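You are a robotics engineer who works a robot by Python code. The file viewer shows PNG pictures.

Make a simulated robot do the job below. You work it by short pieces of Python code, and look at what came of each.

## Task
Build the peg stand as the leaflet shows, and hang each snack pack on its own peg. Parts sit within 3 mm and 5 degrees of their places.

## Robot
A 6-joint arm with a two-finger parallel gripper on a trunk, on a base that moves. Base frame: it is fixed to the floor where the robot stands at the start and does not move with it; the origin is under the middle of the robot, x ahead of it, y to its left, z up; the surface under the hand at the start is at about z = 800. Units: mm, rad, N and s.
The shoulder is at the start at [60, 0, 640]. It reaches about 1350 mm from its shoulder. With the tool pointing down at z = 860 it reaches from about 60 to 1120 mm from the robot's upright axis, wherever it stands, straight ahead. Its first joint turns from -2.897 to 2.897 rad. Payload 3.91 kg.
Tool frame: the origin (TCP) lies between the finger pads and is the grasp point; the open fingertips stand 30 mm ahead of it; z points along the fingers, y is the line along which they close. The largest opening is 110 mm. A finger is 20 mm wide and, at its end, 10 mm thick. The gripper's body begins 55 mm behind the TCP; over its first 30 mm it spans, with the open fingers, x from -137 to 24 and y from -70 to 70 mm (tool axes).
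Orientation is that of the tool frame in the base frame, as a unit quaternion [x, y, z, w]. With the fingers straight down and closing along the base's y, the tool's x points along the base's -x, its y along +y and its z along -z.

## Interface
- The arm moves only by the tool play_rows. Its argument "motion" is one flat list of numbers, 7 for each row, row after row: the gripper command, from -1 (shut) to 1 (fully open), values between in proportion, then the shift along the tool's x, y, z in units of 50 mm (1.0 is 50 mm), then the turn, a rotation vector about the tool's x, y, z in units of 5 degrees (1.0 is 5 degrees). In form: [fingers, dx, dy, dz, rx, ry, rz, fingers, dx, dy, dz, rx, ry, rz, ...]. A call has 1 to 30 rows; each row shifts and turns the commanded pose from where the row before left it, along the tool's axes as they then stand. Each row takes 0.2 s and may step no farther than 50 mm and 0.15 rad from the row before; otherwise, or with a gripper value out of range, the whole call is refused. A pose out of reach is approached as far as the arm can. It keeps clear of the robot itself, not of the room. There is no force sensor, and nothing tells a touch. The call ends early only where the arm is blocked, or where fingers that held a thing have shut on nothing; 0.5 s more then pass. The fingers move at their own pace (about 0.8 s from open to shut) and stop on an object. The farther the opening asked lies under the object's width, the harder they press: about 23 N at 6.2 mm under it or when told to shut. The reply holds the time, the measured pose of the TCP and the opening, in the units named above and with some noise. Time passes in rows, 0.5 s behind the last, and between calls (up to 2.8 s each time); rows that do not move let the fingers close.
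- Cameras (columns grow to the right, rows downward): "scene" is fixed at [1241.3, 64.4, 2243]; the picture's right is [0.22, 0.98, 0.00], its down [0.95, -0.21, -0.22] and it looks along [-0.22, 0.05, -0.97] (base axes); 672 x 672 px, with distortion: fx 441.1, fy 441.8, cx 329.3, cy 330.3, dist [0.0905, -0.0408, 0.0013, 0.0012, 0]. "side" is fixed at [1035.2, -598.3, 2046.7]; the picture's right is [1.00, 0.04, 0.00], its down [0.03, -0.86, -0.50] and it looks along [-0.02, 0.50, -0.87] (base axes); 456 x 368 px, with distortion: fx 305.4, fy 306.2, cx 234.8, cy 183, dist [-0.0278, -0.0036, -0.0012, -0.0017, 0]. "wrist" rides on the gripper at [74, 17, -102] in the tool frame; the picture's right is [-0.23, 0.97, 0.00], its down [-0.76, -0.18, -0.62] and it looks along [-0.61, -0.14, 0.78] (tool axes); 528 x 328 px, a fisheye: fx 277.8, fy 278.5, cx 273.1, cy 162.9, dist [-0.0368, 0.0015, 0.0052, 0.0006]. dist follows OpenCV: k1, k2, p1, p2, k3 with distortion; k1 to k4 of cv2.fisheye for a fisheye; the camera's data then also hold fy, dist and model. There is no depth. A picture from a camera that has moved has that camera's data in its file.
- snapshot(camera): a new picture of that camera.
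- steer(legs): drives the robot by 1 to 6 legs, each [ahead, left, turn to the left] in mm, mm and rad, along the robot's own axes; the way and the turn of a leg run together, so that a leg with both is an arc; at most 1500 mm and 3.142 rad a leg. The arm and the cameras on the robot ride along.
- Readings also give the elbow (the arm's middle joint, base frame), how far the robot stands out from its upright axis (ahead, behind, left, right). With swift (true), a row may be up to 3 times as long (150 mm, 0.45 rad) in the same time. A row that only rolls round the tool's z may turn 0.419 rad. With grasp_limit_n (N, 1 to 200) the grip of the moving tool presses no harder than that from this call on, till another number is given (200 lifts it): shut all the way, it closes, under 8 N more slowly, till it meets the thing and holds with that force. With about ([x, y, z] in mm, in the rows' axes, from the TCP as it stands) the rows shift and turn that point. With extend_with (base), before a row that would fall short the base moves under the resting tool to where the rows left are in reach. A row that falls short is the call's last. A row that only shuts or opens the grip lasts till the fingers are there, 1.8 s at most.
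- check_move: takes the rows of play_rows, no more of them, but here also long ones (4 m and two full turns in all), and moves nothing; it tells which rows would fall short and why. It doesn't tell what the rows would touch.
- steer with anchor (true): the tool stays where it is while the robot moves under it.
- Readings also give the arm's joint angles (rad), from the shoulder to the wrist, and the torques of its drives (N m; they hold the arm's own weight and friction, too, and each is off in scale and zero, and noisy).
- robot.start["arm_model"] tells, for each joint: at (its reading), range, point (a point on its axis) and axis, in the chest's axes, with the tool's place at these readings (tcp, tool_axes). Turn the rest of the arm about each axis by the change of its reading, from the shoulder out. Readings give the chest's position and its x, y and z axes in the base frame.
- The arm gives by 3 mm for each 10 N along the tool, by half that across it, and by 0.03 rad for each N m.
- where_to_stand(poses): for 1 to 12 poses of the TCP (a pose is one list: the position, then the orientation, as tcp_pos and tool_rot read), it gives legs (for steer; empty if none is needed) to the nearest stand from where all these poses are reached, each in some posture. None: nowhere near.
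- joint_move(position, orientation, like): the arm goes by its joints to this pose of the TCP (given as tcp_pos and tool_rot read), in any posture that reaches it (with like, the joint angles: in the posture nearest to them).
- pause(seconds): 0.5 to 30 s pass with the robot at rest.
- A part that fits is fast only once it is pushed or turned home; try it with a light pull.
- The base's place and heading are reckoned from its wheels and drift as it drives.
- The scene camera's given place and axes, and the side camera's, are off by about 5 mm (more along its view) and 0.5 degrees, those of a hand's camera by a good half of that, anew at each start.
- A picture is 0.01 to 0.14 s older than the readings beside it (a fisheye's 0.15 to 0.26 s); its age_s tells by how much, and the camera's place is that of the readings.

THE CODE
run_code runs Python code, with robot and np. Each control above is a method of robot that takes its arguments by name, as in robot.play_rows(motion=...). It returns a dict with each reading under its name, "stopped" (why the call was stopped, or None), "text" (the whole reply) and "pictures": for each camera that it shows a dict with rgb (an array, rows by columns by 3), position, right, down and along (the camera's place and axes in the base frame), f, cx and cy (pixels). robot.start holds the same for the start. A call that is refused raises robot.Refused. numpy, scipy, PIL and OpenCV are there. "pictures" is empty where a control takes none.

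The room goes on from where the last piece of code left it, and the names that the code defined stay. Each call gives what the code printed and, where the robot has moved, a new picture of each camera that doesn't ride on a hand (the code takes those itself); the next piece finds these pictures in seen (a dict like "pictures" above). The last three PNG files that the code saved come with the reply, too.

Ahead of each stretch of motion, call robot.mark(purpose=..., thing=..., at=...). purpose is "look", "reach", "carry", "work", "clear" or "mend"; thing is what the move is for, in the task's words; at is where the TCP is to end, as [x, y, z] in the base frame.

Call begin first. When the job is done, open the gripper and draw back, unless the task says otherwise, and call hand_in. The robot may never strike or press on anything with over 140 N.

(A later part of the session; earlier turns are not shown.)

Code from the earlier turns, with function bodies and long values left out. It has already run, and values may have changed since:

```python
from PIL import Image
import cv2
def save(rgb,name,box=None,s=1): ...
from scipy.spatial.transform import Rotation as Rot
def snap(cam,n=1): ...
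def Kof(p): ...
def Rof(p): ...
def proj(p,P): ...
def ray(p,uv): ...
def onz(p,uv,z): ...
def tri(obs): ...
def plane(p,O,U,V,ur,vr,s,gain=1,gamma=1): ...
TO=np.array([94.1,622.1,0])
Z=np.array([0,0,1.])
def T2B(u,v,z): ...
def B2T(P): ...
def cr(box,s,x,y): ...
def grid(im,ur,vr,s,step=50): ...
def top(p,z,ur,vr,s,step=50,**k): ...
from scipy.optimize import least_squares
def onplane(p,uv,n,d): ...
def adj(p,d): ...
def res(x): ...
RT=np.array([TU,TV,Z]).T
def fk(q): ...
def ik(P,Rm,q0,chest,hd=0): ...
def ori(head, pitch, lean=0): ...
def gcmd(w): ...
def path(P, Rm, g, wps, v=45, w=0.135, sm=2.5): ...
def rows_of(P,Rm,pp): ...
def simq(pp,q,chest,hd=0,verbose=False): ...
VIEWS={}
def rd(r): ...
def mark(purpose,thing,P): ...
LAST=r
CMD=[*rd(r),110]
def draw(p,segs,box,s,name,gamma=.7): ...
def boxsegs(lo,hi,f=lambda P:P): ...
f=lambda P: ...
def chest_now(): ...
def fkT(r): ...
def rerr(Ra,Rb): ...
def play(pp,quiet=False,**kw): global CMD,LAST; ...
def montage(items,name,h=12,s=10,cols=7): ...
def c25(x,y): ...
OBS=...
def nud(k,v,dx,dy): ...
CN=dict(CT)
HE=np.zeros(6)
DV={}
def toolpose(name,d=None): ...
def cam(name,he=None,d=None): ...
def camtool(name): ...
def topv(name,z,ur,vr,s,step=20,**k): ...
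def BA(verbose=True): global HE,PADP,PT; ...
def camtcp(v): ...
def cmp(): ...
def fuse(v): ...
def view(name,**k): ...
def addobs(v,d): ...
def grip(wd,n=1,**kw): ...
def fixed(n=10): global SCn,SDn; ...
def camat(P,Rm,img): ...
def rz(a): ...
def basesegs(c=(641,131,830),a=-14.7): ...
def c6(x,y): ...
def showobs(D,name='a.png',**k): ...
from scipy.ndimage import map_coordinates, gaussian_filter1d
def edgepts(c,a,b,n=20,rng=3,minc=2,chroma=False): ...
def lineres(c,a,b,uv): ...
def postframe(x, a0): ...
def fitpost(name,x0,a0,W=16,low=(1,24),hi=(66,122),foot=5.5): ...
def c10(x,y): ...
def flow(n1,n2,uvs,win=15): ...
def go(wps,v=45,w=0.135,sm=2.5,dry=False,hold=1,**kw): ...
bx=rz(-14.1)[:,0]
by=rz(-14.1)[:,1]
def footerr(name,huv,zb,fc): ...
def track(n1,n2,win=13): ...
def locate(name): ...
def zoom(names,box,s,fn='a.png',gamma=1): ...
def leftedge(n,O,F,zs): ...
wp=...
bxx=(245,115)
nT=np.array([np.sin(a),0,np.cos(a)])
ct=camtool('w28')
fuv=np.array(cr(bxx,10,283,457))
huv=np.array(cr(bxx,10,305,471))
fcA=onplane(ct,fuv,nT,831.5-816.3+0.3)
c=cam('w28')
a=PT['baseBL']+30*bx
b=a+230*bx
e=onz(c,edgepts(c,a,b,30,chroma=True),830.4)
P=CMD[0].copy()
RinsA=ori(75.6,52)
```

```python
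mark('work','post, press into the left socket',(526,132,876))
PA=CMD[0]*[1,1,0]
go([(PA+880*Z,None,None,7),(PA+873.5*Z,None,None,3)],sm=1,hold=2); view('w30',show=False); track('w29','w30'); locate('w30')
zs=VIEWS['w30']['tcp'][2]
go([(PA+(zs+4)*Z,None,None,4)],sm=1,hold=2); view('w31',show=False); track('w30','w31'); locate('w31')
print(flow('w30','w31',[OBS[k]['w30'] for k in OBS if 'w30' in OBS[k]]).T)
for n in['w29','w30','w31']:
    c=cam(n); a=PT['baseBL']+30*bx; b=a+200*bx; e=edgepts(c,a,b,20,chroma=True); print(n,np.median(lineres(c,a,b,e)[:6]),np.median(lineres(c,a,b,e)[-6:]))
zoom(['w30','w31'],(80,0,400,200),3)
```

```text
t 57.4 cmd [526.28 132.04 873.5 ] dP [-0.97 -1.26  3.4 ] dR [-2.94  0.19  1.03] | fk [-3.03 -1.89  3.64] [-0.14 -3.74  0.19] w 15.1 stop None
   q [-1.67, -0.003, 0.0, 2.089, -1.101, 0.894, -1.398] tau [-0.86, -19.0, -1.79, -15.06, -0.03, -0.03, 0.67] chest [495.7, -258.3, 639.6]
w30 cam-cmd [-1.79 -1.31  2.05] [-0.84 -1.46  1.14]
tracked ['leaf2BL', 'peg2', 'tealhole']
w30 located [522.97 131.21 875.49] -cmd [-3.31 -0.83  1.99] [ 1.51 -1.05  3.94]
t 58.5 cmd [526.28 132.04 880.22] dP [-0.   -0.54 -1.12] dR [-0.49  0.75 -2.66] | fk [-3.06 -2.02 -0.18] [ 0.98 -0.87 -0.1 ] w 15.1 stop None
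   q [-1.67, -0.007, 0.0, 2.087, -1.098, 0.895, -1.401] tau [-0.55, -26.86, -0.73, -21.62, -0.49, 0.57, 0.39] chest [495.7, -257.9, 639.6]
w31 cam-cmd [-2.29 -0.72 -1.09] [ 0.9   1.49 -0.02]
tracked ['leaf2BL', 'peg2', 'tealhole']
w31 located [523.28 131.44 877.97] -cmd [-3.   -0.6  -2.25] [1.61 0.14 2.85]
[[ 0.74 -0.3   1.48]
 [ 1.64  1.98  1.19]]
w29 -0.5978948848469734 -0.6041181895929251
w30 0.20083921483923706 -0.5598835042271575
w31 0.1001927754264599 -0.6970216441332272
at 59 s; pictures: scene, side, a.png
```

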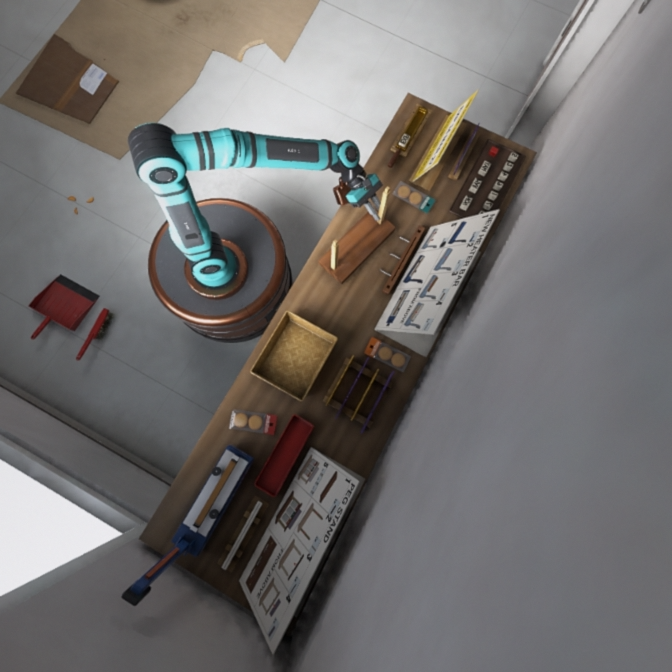

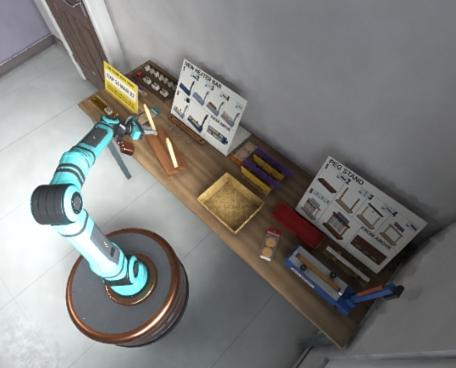

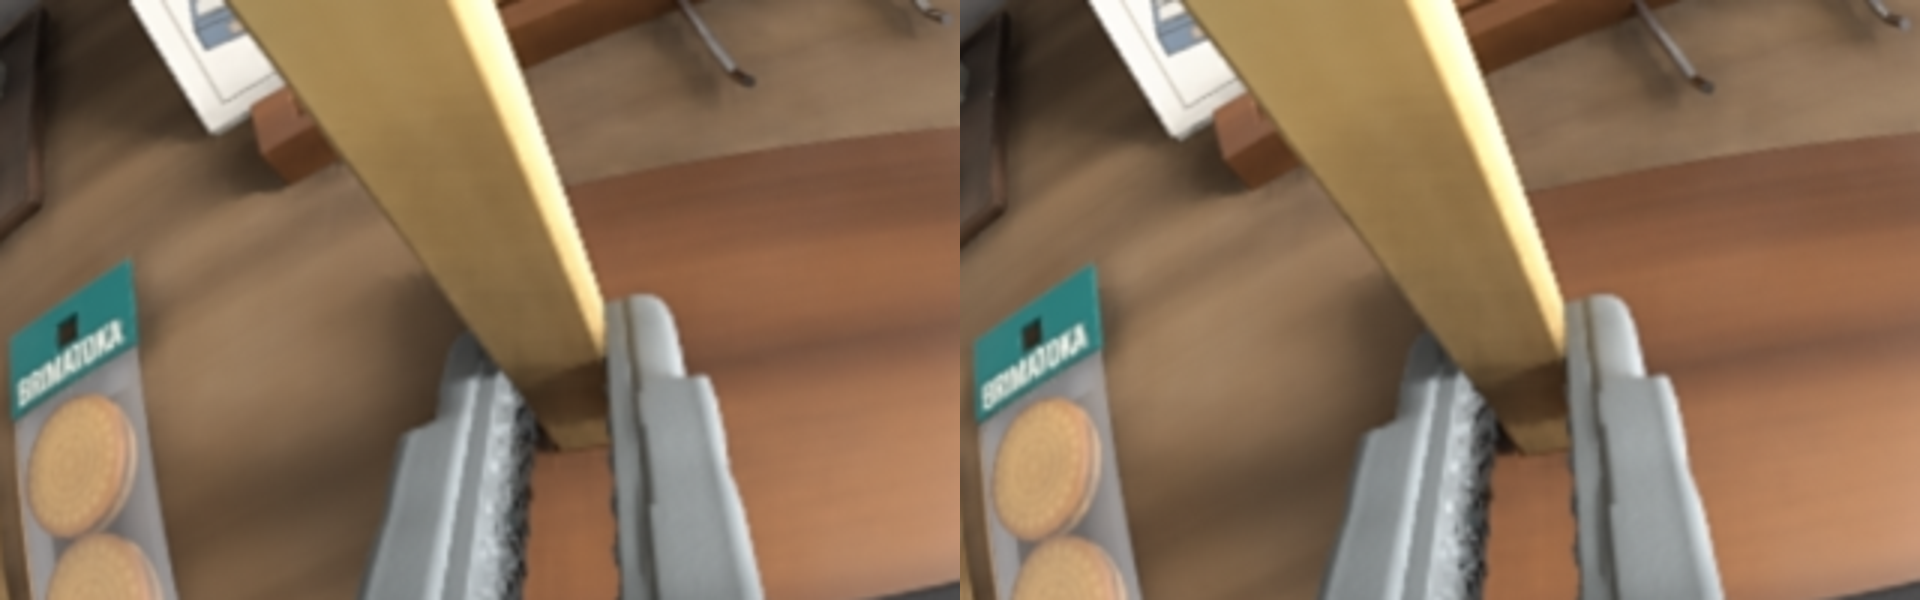

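```python
go([(PA+873*Z+0.3*by,ori(75.6,51.3),None,3)],sm=1,hold=0)
go([(PA+876*Z+0.3*by,None,None,3),(None,None,32)],sm=.5,hold=1,quiet=True)
def seg(a,b,st=5):
    a=np.array(a,float);b=np.array(b,float); return a+np.linspace(0,1,max(2,int(np.linalg.norm(b-a)/st)))[:,None]*(b-a)
def quad(o,a,b,st=6): return (seg(o,np.add(o,a),st)[:,None]+seg([0,0,0],b,st)[None]).reshape(-1,3)
OBST={'postA':(seg((529,155.6,830),(529,155.6,1030)),11),'postB':(seg((752.5,99.5,830),(752.5,99.5,1030)),11),
'leaf2':(quad((448,317,802),(421,5,0),(0,152,260)),0),'leaf1':(quad((1302,322,802),(420,0,0),(0,150,262)),0),
'sign':(quad((22,180,808),(300,0,0),(0,62,152)),1),'table':(quad((10,5,801),(1760,0,0),(0,510,0),10),0),
'basket':(np.vstack([seg((955,35,875),(1190,35,875)),seg((955,228,875),(1190,228,875)),seg((955,35,875),(955,228,875)),seg((1190,35,875),(1190,228,875))]),3),
'sealer':(np.vstack([quad((1418,100,880),(300,0,0),(0,90,0)),seg((1700,145,880),(1725,145,1180))]),0),
'base':(quad((497,105,830.4),270*bx,110*by),0),'wall':(quad((0,540,800),(1800,0,0),(0,0,600),15),0)}
def dbox(X,lo,hi): return np.linalg.norm(np.maximum(np.maximum(np.array(lo)-X,X-np.array(hi)),0),axis=1)
def dseg(X,a,b):
    t=np.clip((X-a)@(b-a)/((b-a)@(b-a)),0,1); return np.linalg.norm(X-a-t[:,None]*(b-a),axis=1)
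def clear(wps,held=None,start=None,q=None,thr=30,**k):
    pp=path(*(start or CMD),wps,**k); q=np.array(LAST['joint angles']) if q is None else q; ch,hd=chest_now(); best={}
    qe=simq(pp,q,ch,hd)
    for i,(P,Rm,g) in enumerate(pp):
        q,_=ik(TO+RT@P,RT@Rm,q,ch,hd); J=B2T(ch+fk(q)[2])
        for nme,(X,rad) in OBST.items():
            Xt=(X-P)@Rm; g_=max(g,0)/2
            D={'body':dbox(Xt,(-24,-63,-120),(24,63,-55)),'box':dbox(Xt,(-137,-30,-135),(-85,30,-65)),'brk':dbox(Xt,(-50,-15,-135),(-24,15,-55)),
               'cam':np.linalg.norm(Xt-[72,18,-102],axis=1)-22,'fing':np.minimum(dbox(Xt,(-10,g_,-55),(10,g_+10,30)),dbox(Xt,(-10,-g_-10,-55),(10,-g_,30))),
               'wrist':dseg(X,P-120*Rm[:,2],J[5])-50,'fore':dseg(X,J[4],J[5])-42,'elb':dseg(X,J[3],J[4])-55,'upper':dseg(X,J[1],J[3])-55}
            if held is not None: D['held']=np.min([dbox((Xt-o_)@F_,lo,hi) for o_,F_,lo,hi in held],0)
            for kk,d in D.items():
                m=d.min()-rad
                if m<best.get((kk,nme),(thr,))[0]: best[(kk,nme)]=(round(m,1),i)
    print('   clear:',{a+'/'+b:(float(v[0]),v[1]) for (a,b),v in best.items()}); return qe,list(pp[-1])
wpa=[((516,90,895),None,None,25),((560,45,990),ori(76,50),None),((612,25,1080),ori(76,46),None)]
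wpb=[((637,120,1085),ori(62,22),None)]
wpc=[((655,240,1060),ori(10,3),None),((659,285,960),ori(0,0),None),((659,290,885),None,None)]
clear(wpa+wpb+wpc+[((659,290,834),None,None)])
psg=basesegs((641,127.5,830.4),-14.1)+[((529,155.6,830),(529,155.6,1034)),((752.5,99.5,830),(752.5,99.5,1034))]
draw(camat(*wpa[-1][:2],'w24'),psg,(0,0,528,328),1.5,'a.png');draw(camat(*wpb[-1][:2],'w24'),psg,(0,0,528,328),1.5,'b.png')
```

```text
t 59.6 cmd [526.35 132.33 873.  ] dP [-0.87 -1.14  4.7 ] dR [ 4.14 -2.05  0.19] | fk [-3.41 -2.21  4.48] [ 6.74 -4.59  1.15] w 15.1 stop None
   q [-1.669, -0.003, 0.0, 2.087, -1.093, 0.892, -1.405] tau [-0.61, -17.31, -1.48, -14.38, 0.71, -0.24, 0.35] chest [495.7, -258.4, 639.7]
t 60.9 cmd [526.35 132.33 876.  ] dP [-1.04 -0.35 -1.4 ] dR [-2.6  -1.05  1.32] | fk [-3.11 -1.67  0.33] [-0.38 -4.3  -0.8 ] w 31.9 stop None
rows 26 err 0.0000 end [-1.16  0.26  1.7   0.    1.19 -1.26] maxstep [0.07 0.06 0.07 0.11 0.07 0.1 ] margin [1.13 1.18 0.47 1.78 0.45 0.98]
   clear: {'fing/postA': (1.7, 0), 'box/table': (10.9, 0), 'fing/base': (21.1, 0), 'fing/leaf2': (3.9, 25), 'body/leaf2': (14.8, 25), 'fing/table': (3.0, 25)}
at 61 s; pictures: scene, side, a.png, b.png
```

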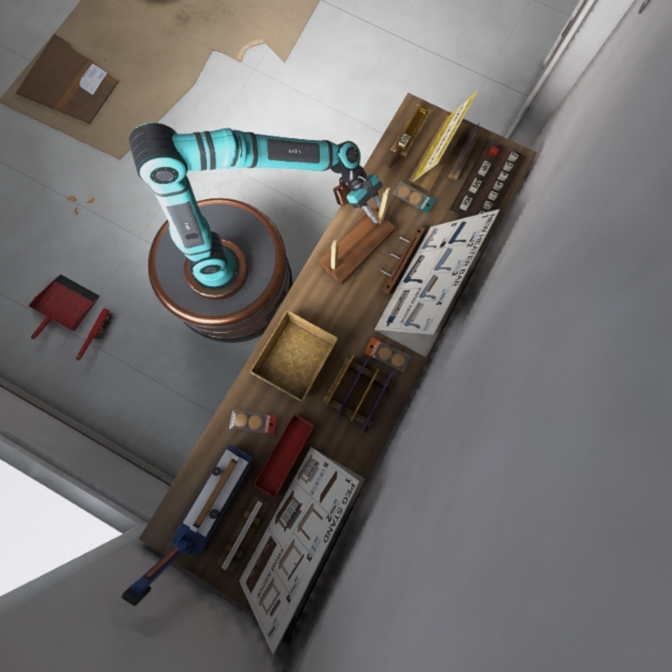

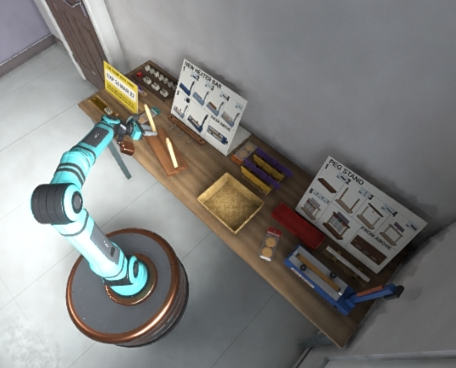

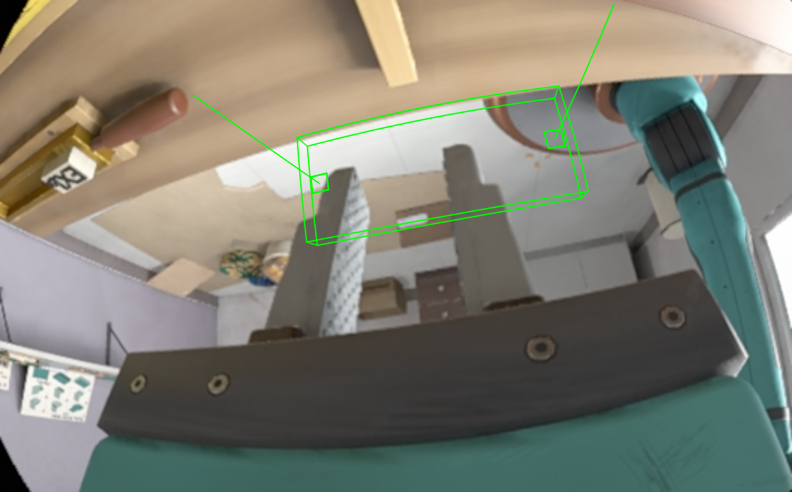

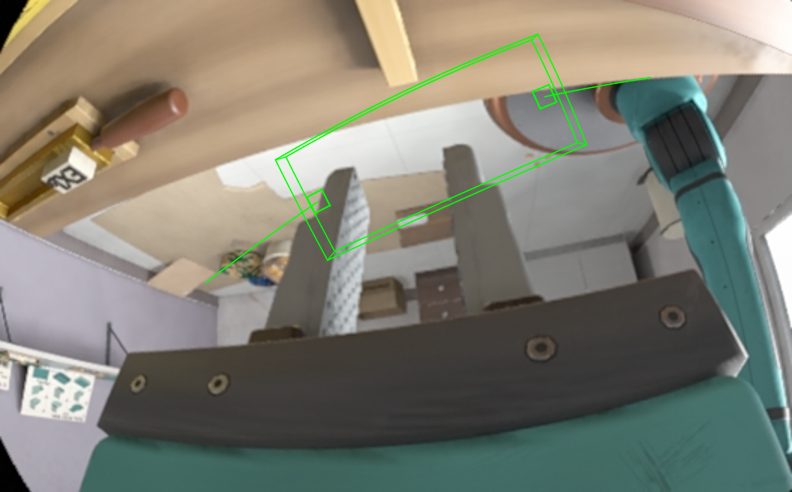

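```python
mark('clear','post in the left socket',(516,90,895))
go([((516,90,893),None,None,25)],sm=1.5,hold=0,quiet=True)
mark('reach','crossbar with the pegs',(659,290,834))
go([((560,50,990),ori(76,50),None),((612,35,1080),ori(76,49),None)],hold=3); view('w32',n=12)
go(wpb,hold=3); view('w33',n=12);
```

```text
t 62.2 cmd [516.  90. 893.] dP [-1.71 -0.92 -1.5 ] dR [-1.06 -1.99  1.06] | fk [-3.41 -1.71  0.13] [ 1.1  -3.58 -0.52] w 31.9 stop None
t 64.5 cmd [ 612.   35. 1080.] dP [-1.54 -0.46 -0.7 ] dR [2.08 1.93 4.95] | fk [-1.71 -3.04  1.61] [4.04 0.41 2.71] w 31.9 stop None
   q [-1.686, -0.304, 0.0, 1.967, -0.824, 1.145, -1.829] tau [-0.28, -7.14, -1.41, -22.24, -0.75, 0.15, 0.31] chest [496.1, -259.8, 639.9]
w32 cam-cmd [-1.95  0.04 -0.77] [2.95 0.25 3.79]
t 66.6 cmd [ 637.  120. 1085.] dP [-2.   -0.38 -0.6 ] dR [-3.64 -2.17  0.7 ] | fk [-2.62 -2.44  1.09] [-2.36 -4.31  1.11] w 31.9 stop None
   q [-1.414, -0.11, 0.0, 1.689, -0.34, 1.382, -2.049] tau [-1.49, -21.09, -1.54, -21.21, -0.37, -0.16, 0.39] chest [496.3, -259.3, 639.9]
w33 cam-cmd [-3.16  0.71 -0.59] [-1.2  -4.08 -0.78]
at 67 s; pictures: scene, side, w32.png, w33.png
```

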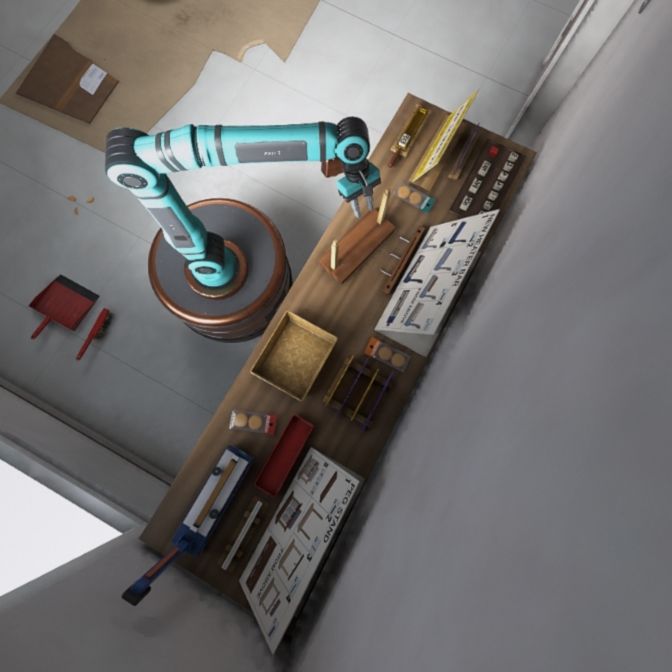

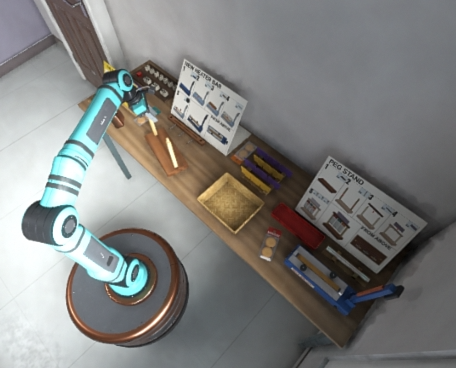

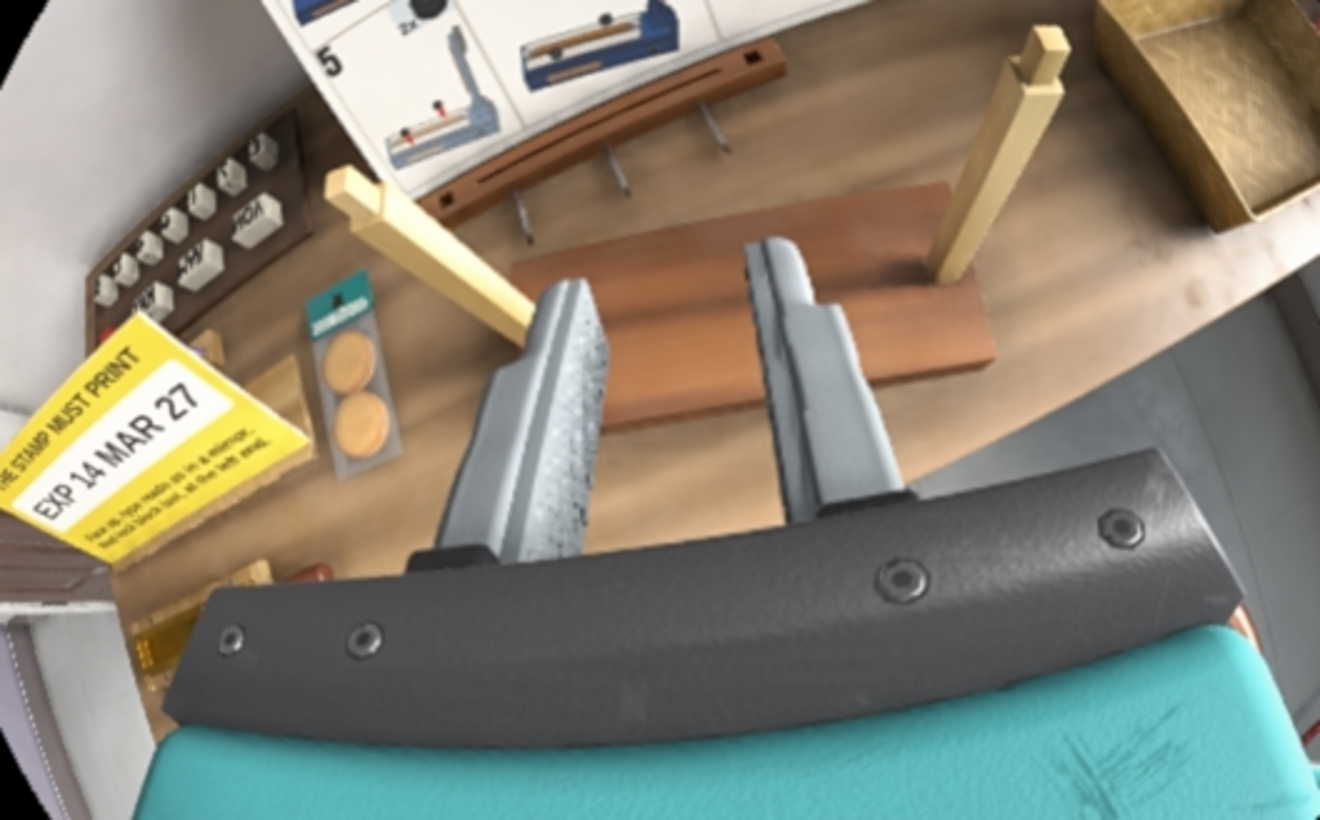

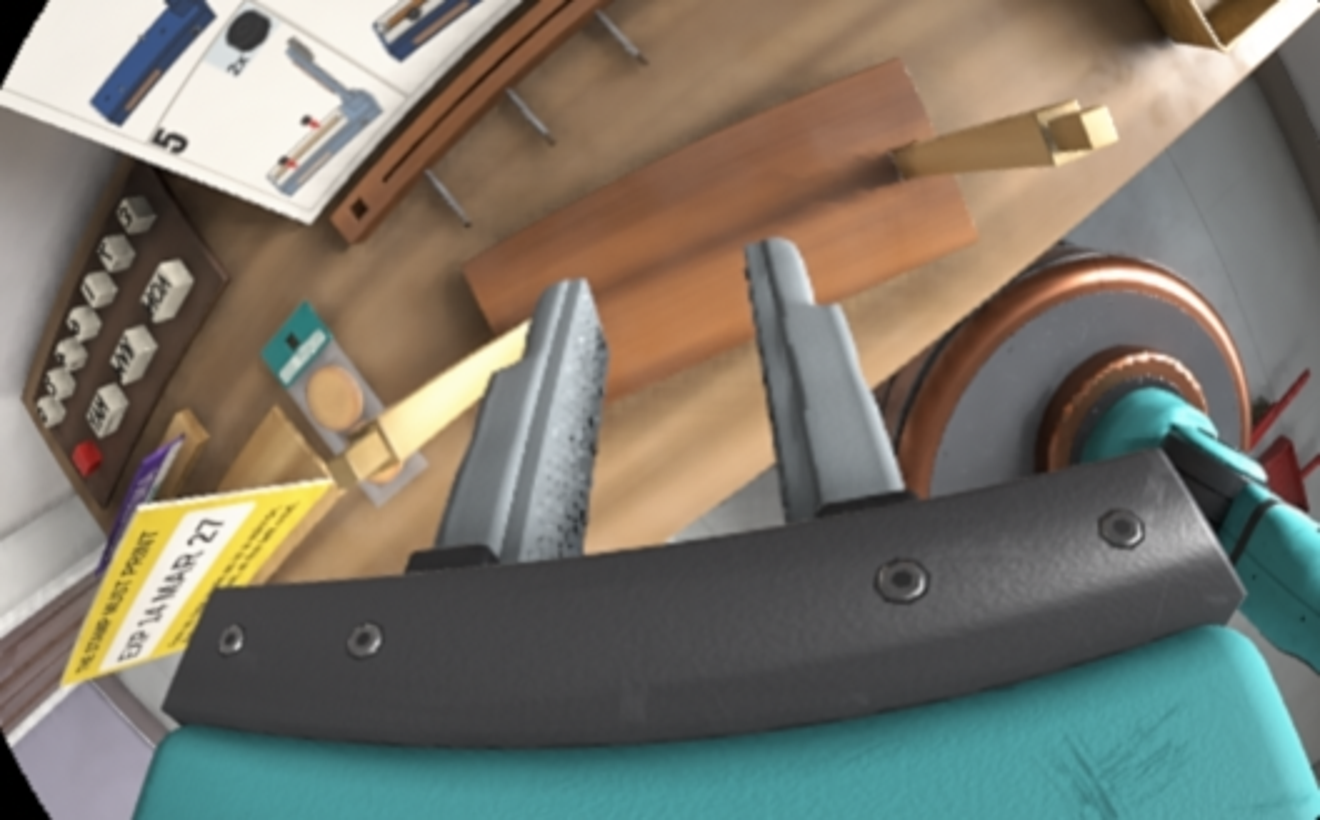

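```python
ks=['barL','barR','baseBL','baseBR','lk1','lk2','lk5','lk6','leaf2BL','peg1','peg2','peg3','tealhole','tealc','big']
it=[]
for n in['w32','w33']:
    for k in ks:
        uv=proj(cam(n),PT[k])
        if 3<uv[1]<325: it.append((VIEWS[n],uv,k+' '+n))
montage(it,'a.png',h=10,cols=8)
montage([(VIEWS['w32'],c25(360,200),'A32'),(VIEWS['w32'],c25(1038,65),'B32'),(VIEWS['w33'],c25(362,458),'A33'),(VIEWS['w33'],c25(1078,133),'B33')],'b.png',h=22,s=16,cols=2)
```

```text
at 67 s; pictures: a.png, b.png
```

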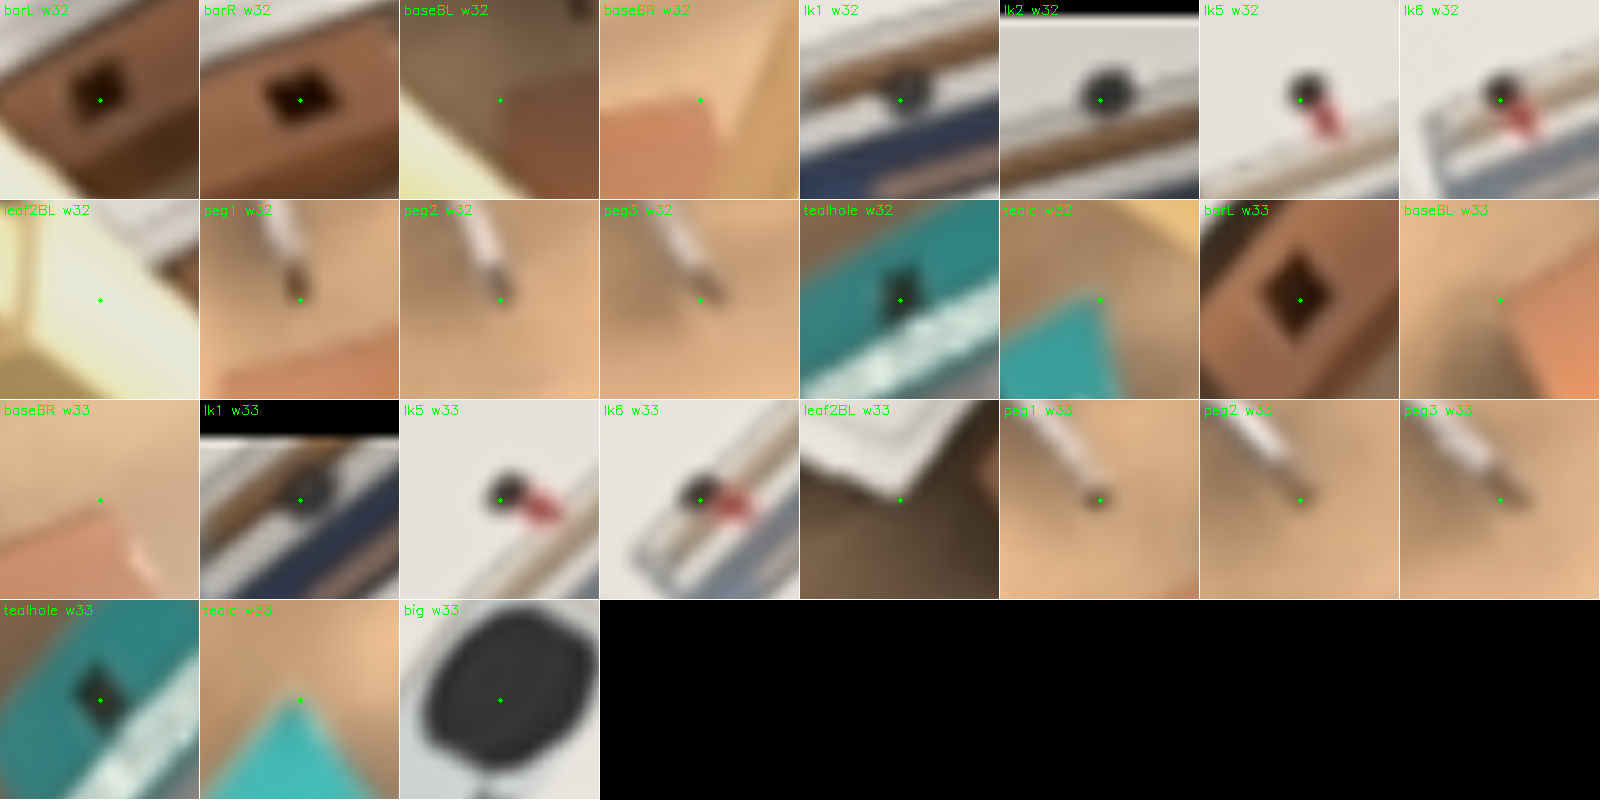

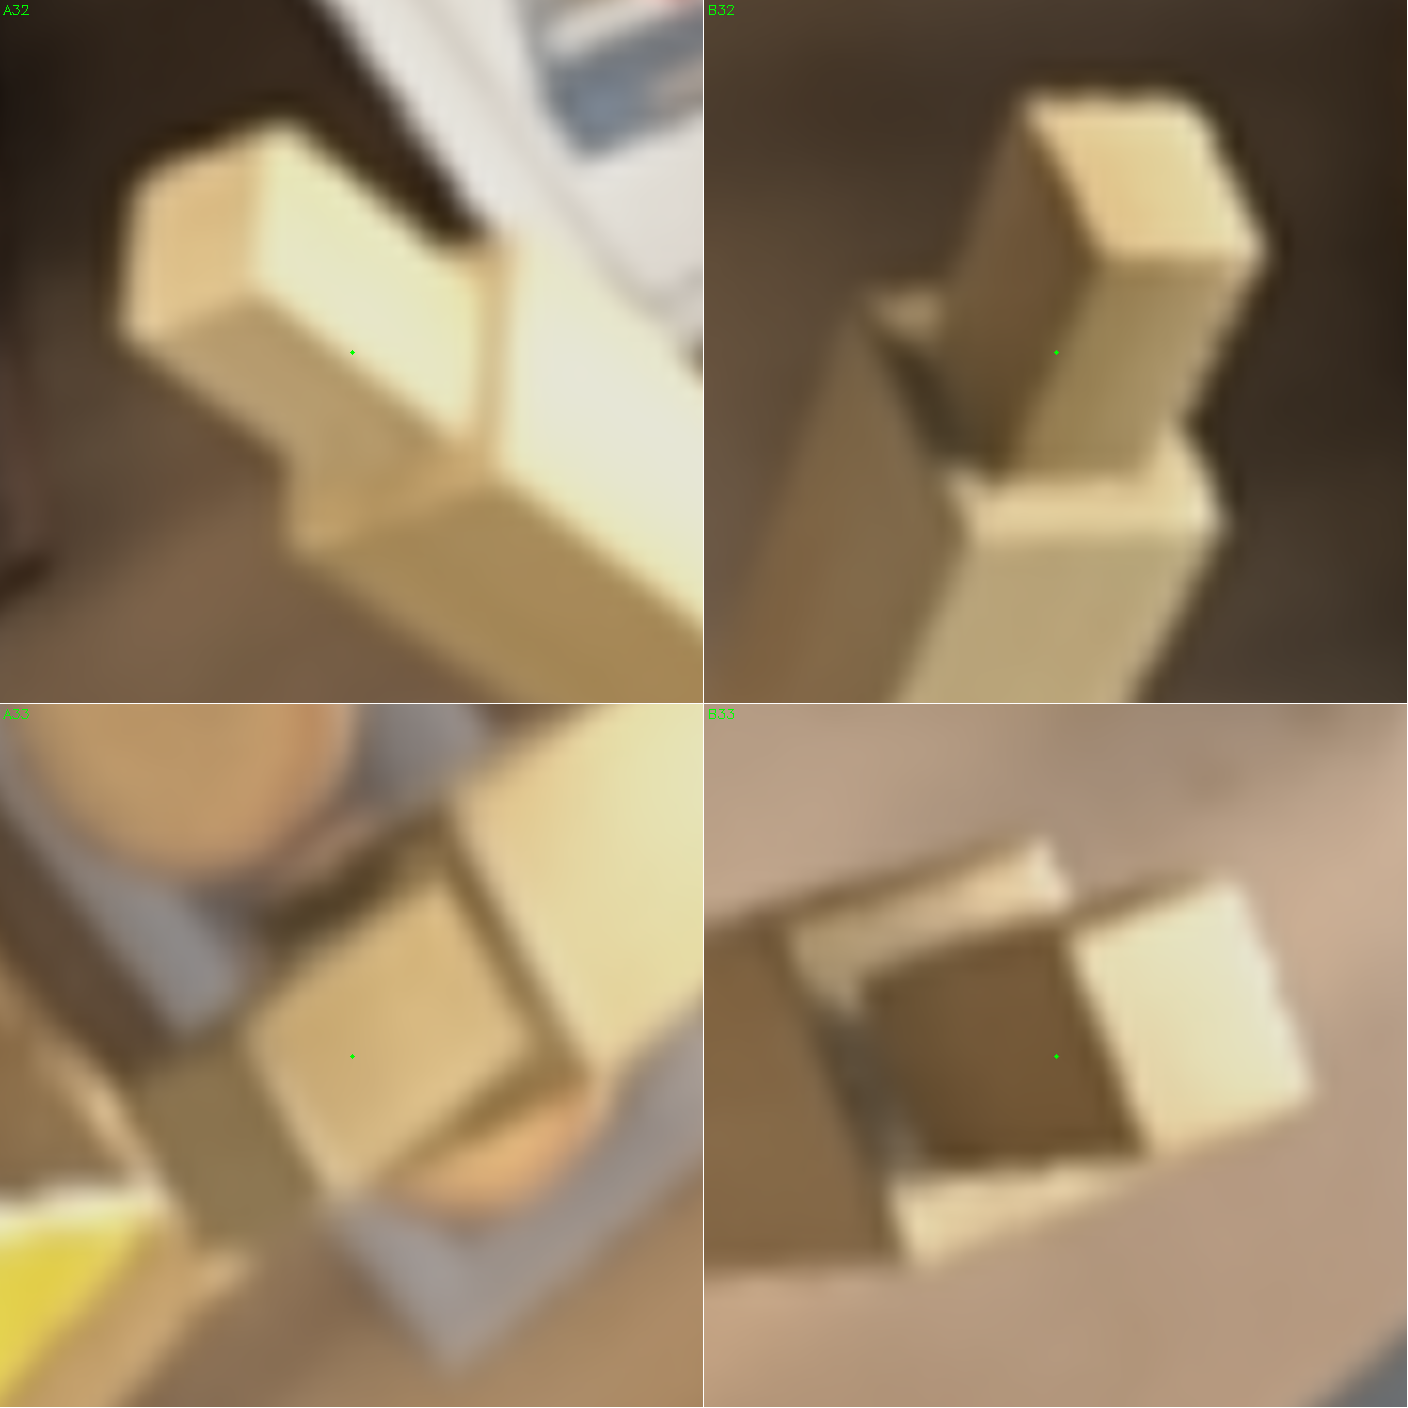

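```python
addobs('w32',{'barL':(-.2,-.8),'barR':(.2,-.3),'lk1':(.7,-.7),'lk2':(.7,-.6),'lk5':(.6,-.9),'lk6':(.1,-.9),'peg1':(-.2,-.8),'peg2':(.3,-.7),'peg3':(1.3,-.5),'tealhole':(0,-.5),'tealc':(0,-1.3)})
addobs('w33',{'barL':(-.3,-.4),'lk1':(.8,-.5),'lk5':(.9,-.6),'lk6':(.2,-.5),'leaf2BL':(-.2,.6),'peg1':(-.2,-.1),'peg2':(.3,-.3),'peg3':(1.9,0),'tealhole':(0,-.1),'tealc':(-.3,-1),'big':(1,-1.2)})
for n in['w32','w33']: locate(n)
def hitbox(C,X,box,shr=.15):
    O,F,lo,hi=box; c=(C-O)@F; d=(X-C)@F; lo=np.array(lo)+shr; hi=np.array(hi)-shr
    with np.errstate(all='ignore'):
        t1=(lo-c)/d; t2=(hi-c)/d
    tn=np.minimum(t1,t2).max(1); tf=np.maximum(t1,t2).min(1)
    return (tn<tf)&(tn<1)&(tf>0)
def gripboxes(name):
    P,Rm=toolpose(name); g=VIEWS[name]['w']/2
    return [(P,Rm,(-12,g-1,-60),(12,g+13,33)),(P,Rm,(-12,g-1,-60),(13,g+18,6)),(P,Rm,(-12,-g-13,-60),(12,-g+1,33)),(P,Rm,(-12,-g-18,-60),(13,-g+1,6)),(P,Rm,(-26,-66,-130),(24,66,-53)),(P,Rm,(-15,g,-60),(15,g+19,-44)),(P,Rm,(-15,-g-19,-60),(15,-g,-44))]
def bsegs(box):
    O,F,lo,hi=box; return boxsegs(lo,hi,lambda P:O+F@P)
def rect(O,F,x0,x1,y0,y1,z):
    c=[O+F@np.array(p,float) for p in[(x0,y0,z),(x1,y0,z),(x1,y1,z),(x0,y1,z)]]; return [(c[i],c[(i+1)%4]) for i in range(4)]
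def findedges(name,boxes,segs,rng=2,step=3,sep=2.6,minc=3):
    c=cam(name); occ=boxes+gripboxes(name); S=[]; dense=[]
    for i,(a,b) in enumerate(segs):
        X=seg(a,b,np.linalg.norm(b-a)/20); n=max(2,int(np.linalg.norm(np.diff(proj(c,X),axis=0),axis=1).sum()))
        n=min(n,900); ts=(np.arange(n)+.5)/n; X=a+ts[:,None]*(b-a); uv=proj(c,X)
        ok=(uv[:,0]>4)&(uv[:,0]<523)&(uv[:,1]>4)&(uv[:,1]<323)&(np.hypot(uv[:,0]-273,uv[:,1]-163)<293)
        for bb_ in occ: ok&=~hitbox(c['position'],X,bb_)
        d=proj(c,X+(b-a)*1e-4)-uv; d/=np.linalg.norm(d,axis=1,keepdims=True)+1e-12
        dense.append(uv[ok]); S+=[(i,u,dd) for u,dd in zip(uv[ok][1::step if n>20 else 1],d[ok][1::step if n>20 else 1])]
    img=c['rgbf'].astype(np.float32); img=np.dstack([img.mean(2),1.5*(img[...,0]-img[...,1]),1.5*(img[...,1]-img[...,2])]).astype(np.float32)
    allu=np.vstack(dense); alli=np.concatenate([[i]*len(d) for i,d in enumerate(dense)]); out=[]
    s=np.arange(-rng-1.5,rng+1.51,.1)
    for i,uv,d in S:
        if np.any((np.linalg.norm(allu-uv,axis=1)<sep)&(alli!=i)): continue
        nn=np.array([-d[1],d[0]]); G=(uv+s[:,None,None]*nn+np.array([-1,0,1])[None,:,None]*d).astype(np.float32)
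        pr=cv2.remap(img,G[...,0],G[...,1],cv2.INTER_CUBIC,borderMode=cv2.BORDER_REPLICATE).mean(1)
        g=np.linalg.norm(gaussian_filter1d(pr,5,axis=0,order=1,mode='nearest'),axis=1)[15:-15]*10; j=np.argmax(g)
        if j in(0,len(g)-1) or g[j]<minc: continue
        out.append((i,*(uv+s[15+j]*nn)))
    return np.array(out).reshape(-1,3)
def rv3(a,b,c): return Rot.from_euler('ZYX',[a,b,c],degrees=True).as_matrix()
M=dict(bu=641,bv=127.5,bz=830.4,ba=-14.1,bL=135,bW=55,bH=29,Au=0,Av=0,Az=1034,Bu=0,Bv=0,Bz=1034,pw=8,tw=5,tl=20,
       ru=605,rv=289.7,rz=819.5,ra=.5,rp=0,rr=0,rL=135,rW=12,rH=18,rh=5.4,sL=90,sW=1.7,sp=115)
def standmodel(m,bar=True,posts=True):
    O=np.array([m['bu'],m['bv'],m['bz']]); F=rz(m['ba']); B=[(O,F,(-m['bL'],-m['bW'],-m['bH']),(m['bL'],m['bW'],0))]
    for k,sx in((('A',-1),('B',1)) if posts else ()):
        ft=O+F@[sx*m['sp'],0,-12]; tp=O+F@[sx*m['sp']+m[k+'u'],m[k+'v'],m[k+'z']-m['bz']]; z=tp-ft; Lp=np.linalg.norm(z); z/=Lp
        y=np.cross(z,F[:,0]); y/=np.linalg.norm(y); G=np.array([np.cross(y,z),y,z]).T
        B+=[(tp,G,(-m['pw'],-m['pw'],-Lp+9),(m['pw'],m['pw'],-m['tl'])),(tp,G,(-m['tw'],-m['tw'],-m['tl']),(m['tw'],m['tw'],0))]
    ex=[]
    if bar:
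        O=np.array([m['ru'],m['rv'],m['rz']]); F=rv3(m['ra'],m['rp'],m['rr']); h=m['rh']; s=m['sp']
        B.append((O,F,(-m['rL'],-m['rW'],-m['rH']),(m['rL'],m['rW'],0)))
        ex=rect(O,F,-s-h,-s+h,-h,h,0)+rect(O,F,s-h,s+h,-h,h,0)+rect(O,F,-m['sL'],m['sL'],-m['sW'],m['sW'],0)
    return B,[s for b in B for s in bsegs(b)]+ex
SC6=np.array([1,1,1,1e-3,1e-3,1e-3])
def fit(model,m,free,views,rngs=(4,2.5,1.5),he=False,pri={},usept=True,vp=(.7,.7,.7,2,2,2),quiet=False):
    global HE
    he0=HE.copy(); m0=dict(m)
    for rg in rngs:
        B,S=model(m); E={v:findedges(v,B,S,rg) for v in views}
        RC={v:ray({**CN,'right':[1,0,0],'down':[0,1,0],'along':[0,0,1]},E[v][:,1:]) for v in views}
        ks=[k for k in OBS if k in PT and sum(v in OBS[k] for v in views)>=1 and k[:4]not in('base','barL','barR') and k[0]!='h' and k not in MOVED] if usept else []
        def res(x):
            mm=dict(m); mm.update(zip(free,x[:len(free)])); S=np.array(model(mm)[1]); r=[]; i=len(free)
            h=he0+x[i:i+6]*SC6 if he else HE
            if he: r.append(x[i:i+6]/[.4,.7,1.3,2.5,2,2]); i+=6
            for v in views:
                d=x[i:i+6]; i+=6; c=cam(v,h,d*SC6); r.append(d/([8,8,.7,2,2,8] if v=='w0' else vp))
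                N=np.cross(S[:,0]-c['position'],S[:,1]-c['position']); N/=np.linalg.norm(N,axis=1,keepdims=True)
                r.append(((RC[v]@Rof(c))*N[E[v][:,0].astype(int)]).sum(1)*278/.5)
                kk=[k for k in ks if v in OBS[k]]
                if kk: r.append(((proj(c,[PT[k] for k in kk])-[OBS[k][v] for k in kk])/.8).ravel())
            r.append([(mm[k]-pri.get(k,(m0[k],20))[0])/pri.get(k,(0,20))[1] for k in free]); return np.concatenate(r)
        x0=np.r_[[m[k] for k in free],(HE-he0)/SC6 if he else [],np.concatenate([DV.get(v,np.zeros(6))/SC6 for v in views])]
        o=least_squares(res,x0,loss='soft_l1',f_scale=.8,max_nfev=30); m.update(zip(free,o.x[:len(free)])); i=len(free)
        if he: HE=he0+o.x[i:i+6]*SC6; i+=6
        for v in views: DV[v]=o.x[i:i+6]*SC6; i+=6
    sd=np.sqrt(np.diag(np.linalg.pinv(o.jac.T@o.jac)))
    print(' '.join('%s=%.2f(%.2f)'%(k,m[k],s) for k,s in zip(free,sd)),'| med res %.2f'%(np.median(np.abs(o.fun))*.5))
    if he: print('HE',HE/SC6)
    for v in views: print('  ',v,len(E[v]),DV[v]/SC6,'tcp',toolpose(v)[0])
    return E
MOVED=set()
def showfit(v,model,m,E,fn,box=(0,0,528,260),s=3,gamma=.85):
    c=cam(v); B,S=model(m); occ=B+gripboxes(v)
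    im=Image.fromarray((255*(c['rgbf']/255)**gamma).astype(np.uint8)).crop(box); im=np.array(im.resize((int(im.width*s),int(im.height*s)),Image.BICUBIC))
    for a,b in S:
        X=seg(a,b,1.5 if s<5 else .6); ok=np.ones(len(X),bool)
        for bb_ in occ: ok&=~hitbox(c['position'],X,bb_)
        for u in (proj(c,X[ok])+.5-box[:2])*s-.5: cv2.circle(im,(int(round(u[0])),int(round(u[1]))),1 if s>=5 else 0,(0,255,0),-1)
    if E is not None:
        for u in (E[v][:,1:]+.5-box[:2])*s-.5: cv2.circle(im,(int(round(u[0])),int(round(u[1]))),1,(0,0,255),-1)
    Image.fromarray(im).save(fn)
def m16(uv,x,y): return np.array(uv)+(np.array([x,y])%704-352)/16
for k,o in {'A':[('w32',m16(c25(360,200),195,232)),('w33',m16(c25(362,458),222,1145))],'B':[('w32',m16(c25(1038,65),1146,175)),('w33',m16(c25(1078,133),1190,1015))]}.items():
    X,e=tri([(cam(v),uv) for v,uv in o]); print(k,X,e); d=rz(M['ba']).T@(X-[M['bu'],M['bv'],0]); M[k+'u']=d[0]-np.sign(d[0])*115; M[k+'v']=d[1]; M[k+'z']=d[2]
free=[k for k in M if k not in('rp','rr','sp')]
E=fit(standmodel,M,free,['w32','w33'],rngs=(3,2,1.5))
showfit('w32',standmodel,M,E,'a.png');showfit('w33',standmodel,M,E,'b.png')
```

```text
w32 located [ 609.64   34.67 1078.61] -cmd [-2.36 -0.33 -1.39] [ 1.88 -0.49  7.76]
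w33 located [ 633.23  120.39 1083.78] -cmd [-3.77  0.39 -1.22] [-0.44 -6.65  4.49]
A [ 529.58  154.8  1037.39] [array([-0.2, -0. ]), array([ 0.1, -0.1])]
B [ 751.96   99.17 1037.27] [array([-0.3,  0.1]), array([ 0.3, -0.1])]
bu=643.40(19.02) bv=118.17(22.25) bz=978.53(41.33) ba=0.92(2.49) bL=24.96(366.41) bW=28.71(5.52) bH=25.21(20.84) Au=-38.37(84.56) Av=72.25(201.56) Az=989.51(112.09) Bu=444.45(1545.32) Bv=-259.36(963.96) Bz=865.00(440.07) pw=12.34(6.08) tw=1.93(20.55) tl=71.76(124.60) ru=419.22(14.66) rv=355.06(9.06) rz=789.71(10.10) ra=2.16(2.73) rL=189.76(134.65) rW=-5.42(0.63) rH=9.40(1.86) rh=-44.40(12.53) sL=81.58(14.69) sW=0.21(0.89) | med res 9.66
   w32 150 [ -1.78  -2.33  -0.2   -1.38  84.67 -94.43] tcp [ 608.47   32.46 1079.06]
   w33 107 [  0.23   4.37   0.25   8.32 -47.57  86.03] tcp [ 634.66  124.53 1084.66]
at 67 s; pictures: a.png, b.png
```

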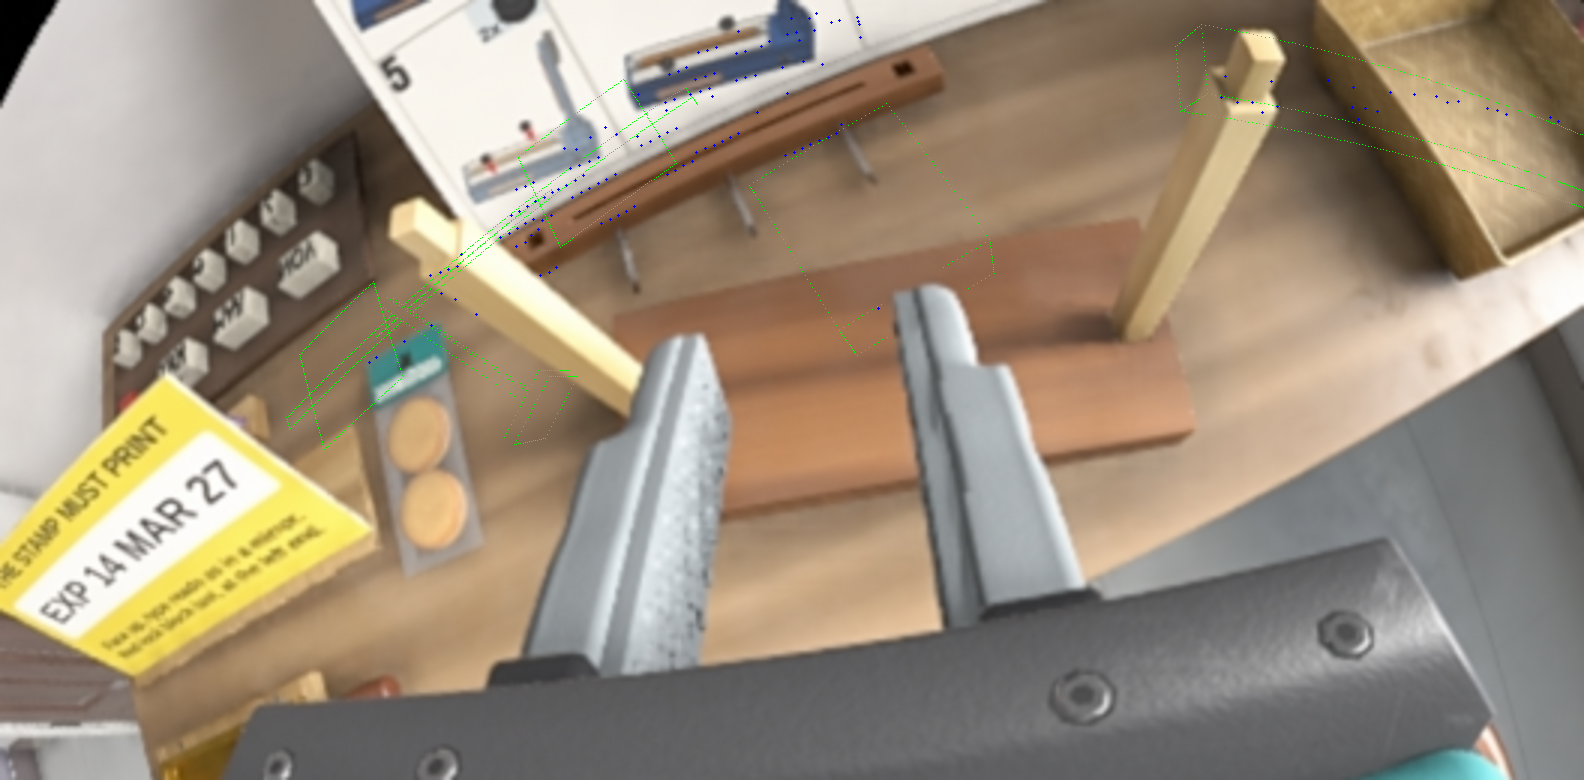

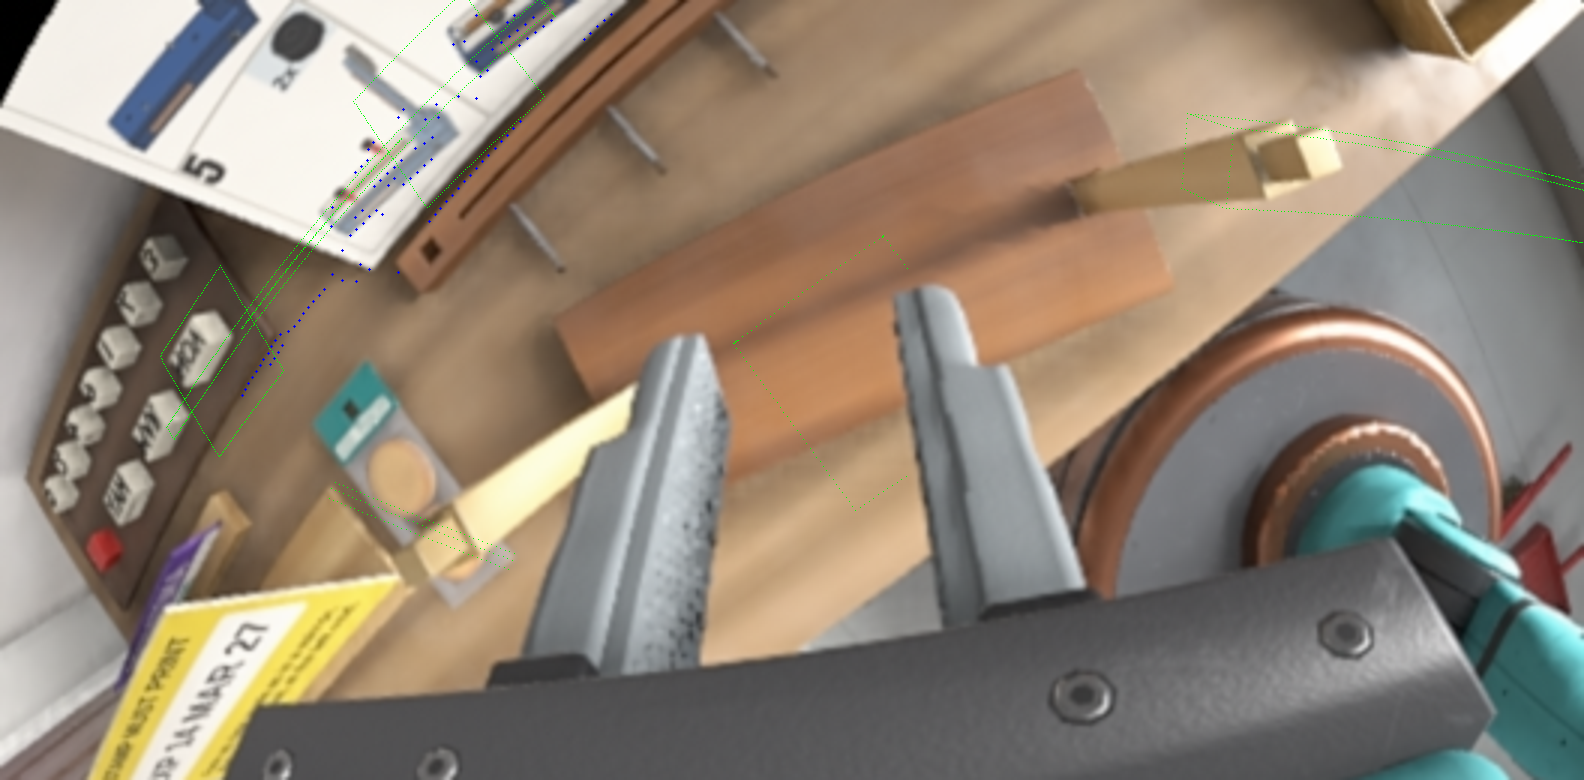

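```python
_ray=ray
def ray(p,uv): return _ray(p,np.ascontiguousarray(np.array(uv,float).reshape(-1,2)))
M=dict(bu=641,bv=127.5,bz=830.4,ba=-14.1,bL=135,bW=55,bH=29,Au=0.3,Av=-.6,Az=1037.3,Bu=-.5,Bv=-.4,Bz=1037.3,pw=8,tw=5,tl=20,
       ru=605,rv=289.7,rz=819.5,ra=.5,rp=0,rr=0,rL=135,rW=12,rH=18,rh=5.4,sL=90,sW=1.7,sp=115)
for n in['w32','w33']: DV.pop(n); locate(n)
E=fit(standmodel,M,free,['w32','w33'],rngs=(3,2,1.5))
showfit('w32',standmodel,M,E,'a.png');showfit('w33',standmodel,M,E,'b.png')
```

```text
w32 located [ 609.64   34.67 1078.61] -cmd [-2.36 -0.33 -1.39] [ 1.88 -0.49  7.76]
w33 located [ 633.23  120.39 1083.78] -cmd [-3.77  0.39 -1.22] [-0.44 -6.65  4.49]
bu=640.38(0.46) bv=126.88(0.41) bz=831.20(0.78) ba=-14.15(0.11) bL=134.78(0.27) bW=54.62(0.12) bH=32.42(1.13) Au=0.84(0.68) Av=0.15(0.38) Az=1038.07(0.86) Bu=0.20(0.56) Bv=0.06(0.37) Bz=1037.98(0.90) pw=7.79(0.05) tw=4.75(0.05) tl=20.26(0.17) ru=605.06(0.47) rv=290.25(0.66) rz=819.22(1.09) ra=0.24(0.14) rL=134.70(0.46) rW=12.67(0.13) rH=18.61(0.32) rh=5.07(0.47) sL=90.00(20.00) sW=1.96(0.81) | med res 0.20
   w32 564 [-0.56  0.05  0.31 -3.36  1.06  1.71] tcp [ 609.69   34.84 1079.58]
   w33 377 [-0.42  0.12 -0.11  0.53 -0.8   1.76] tcp [ 634.    120.29 1084.3 ]
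at 67 s; pictures: a.png, b.png
```

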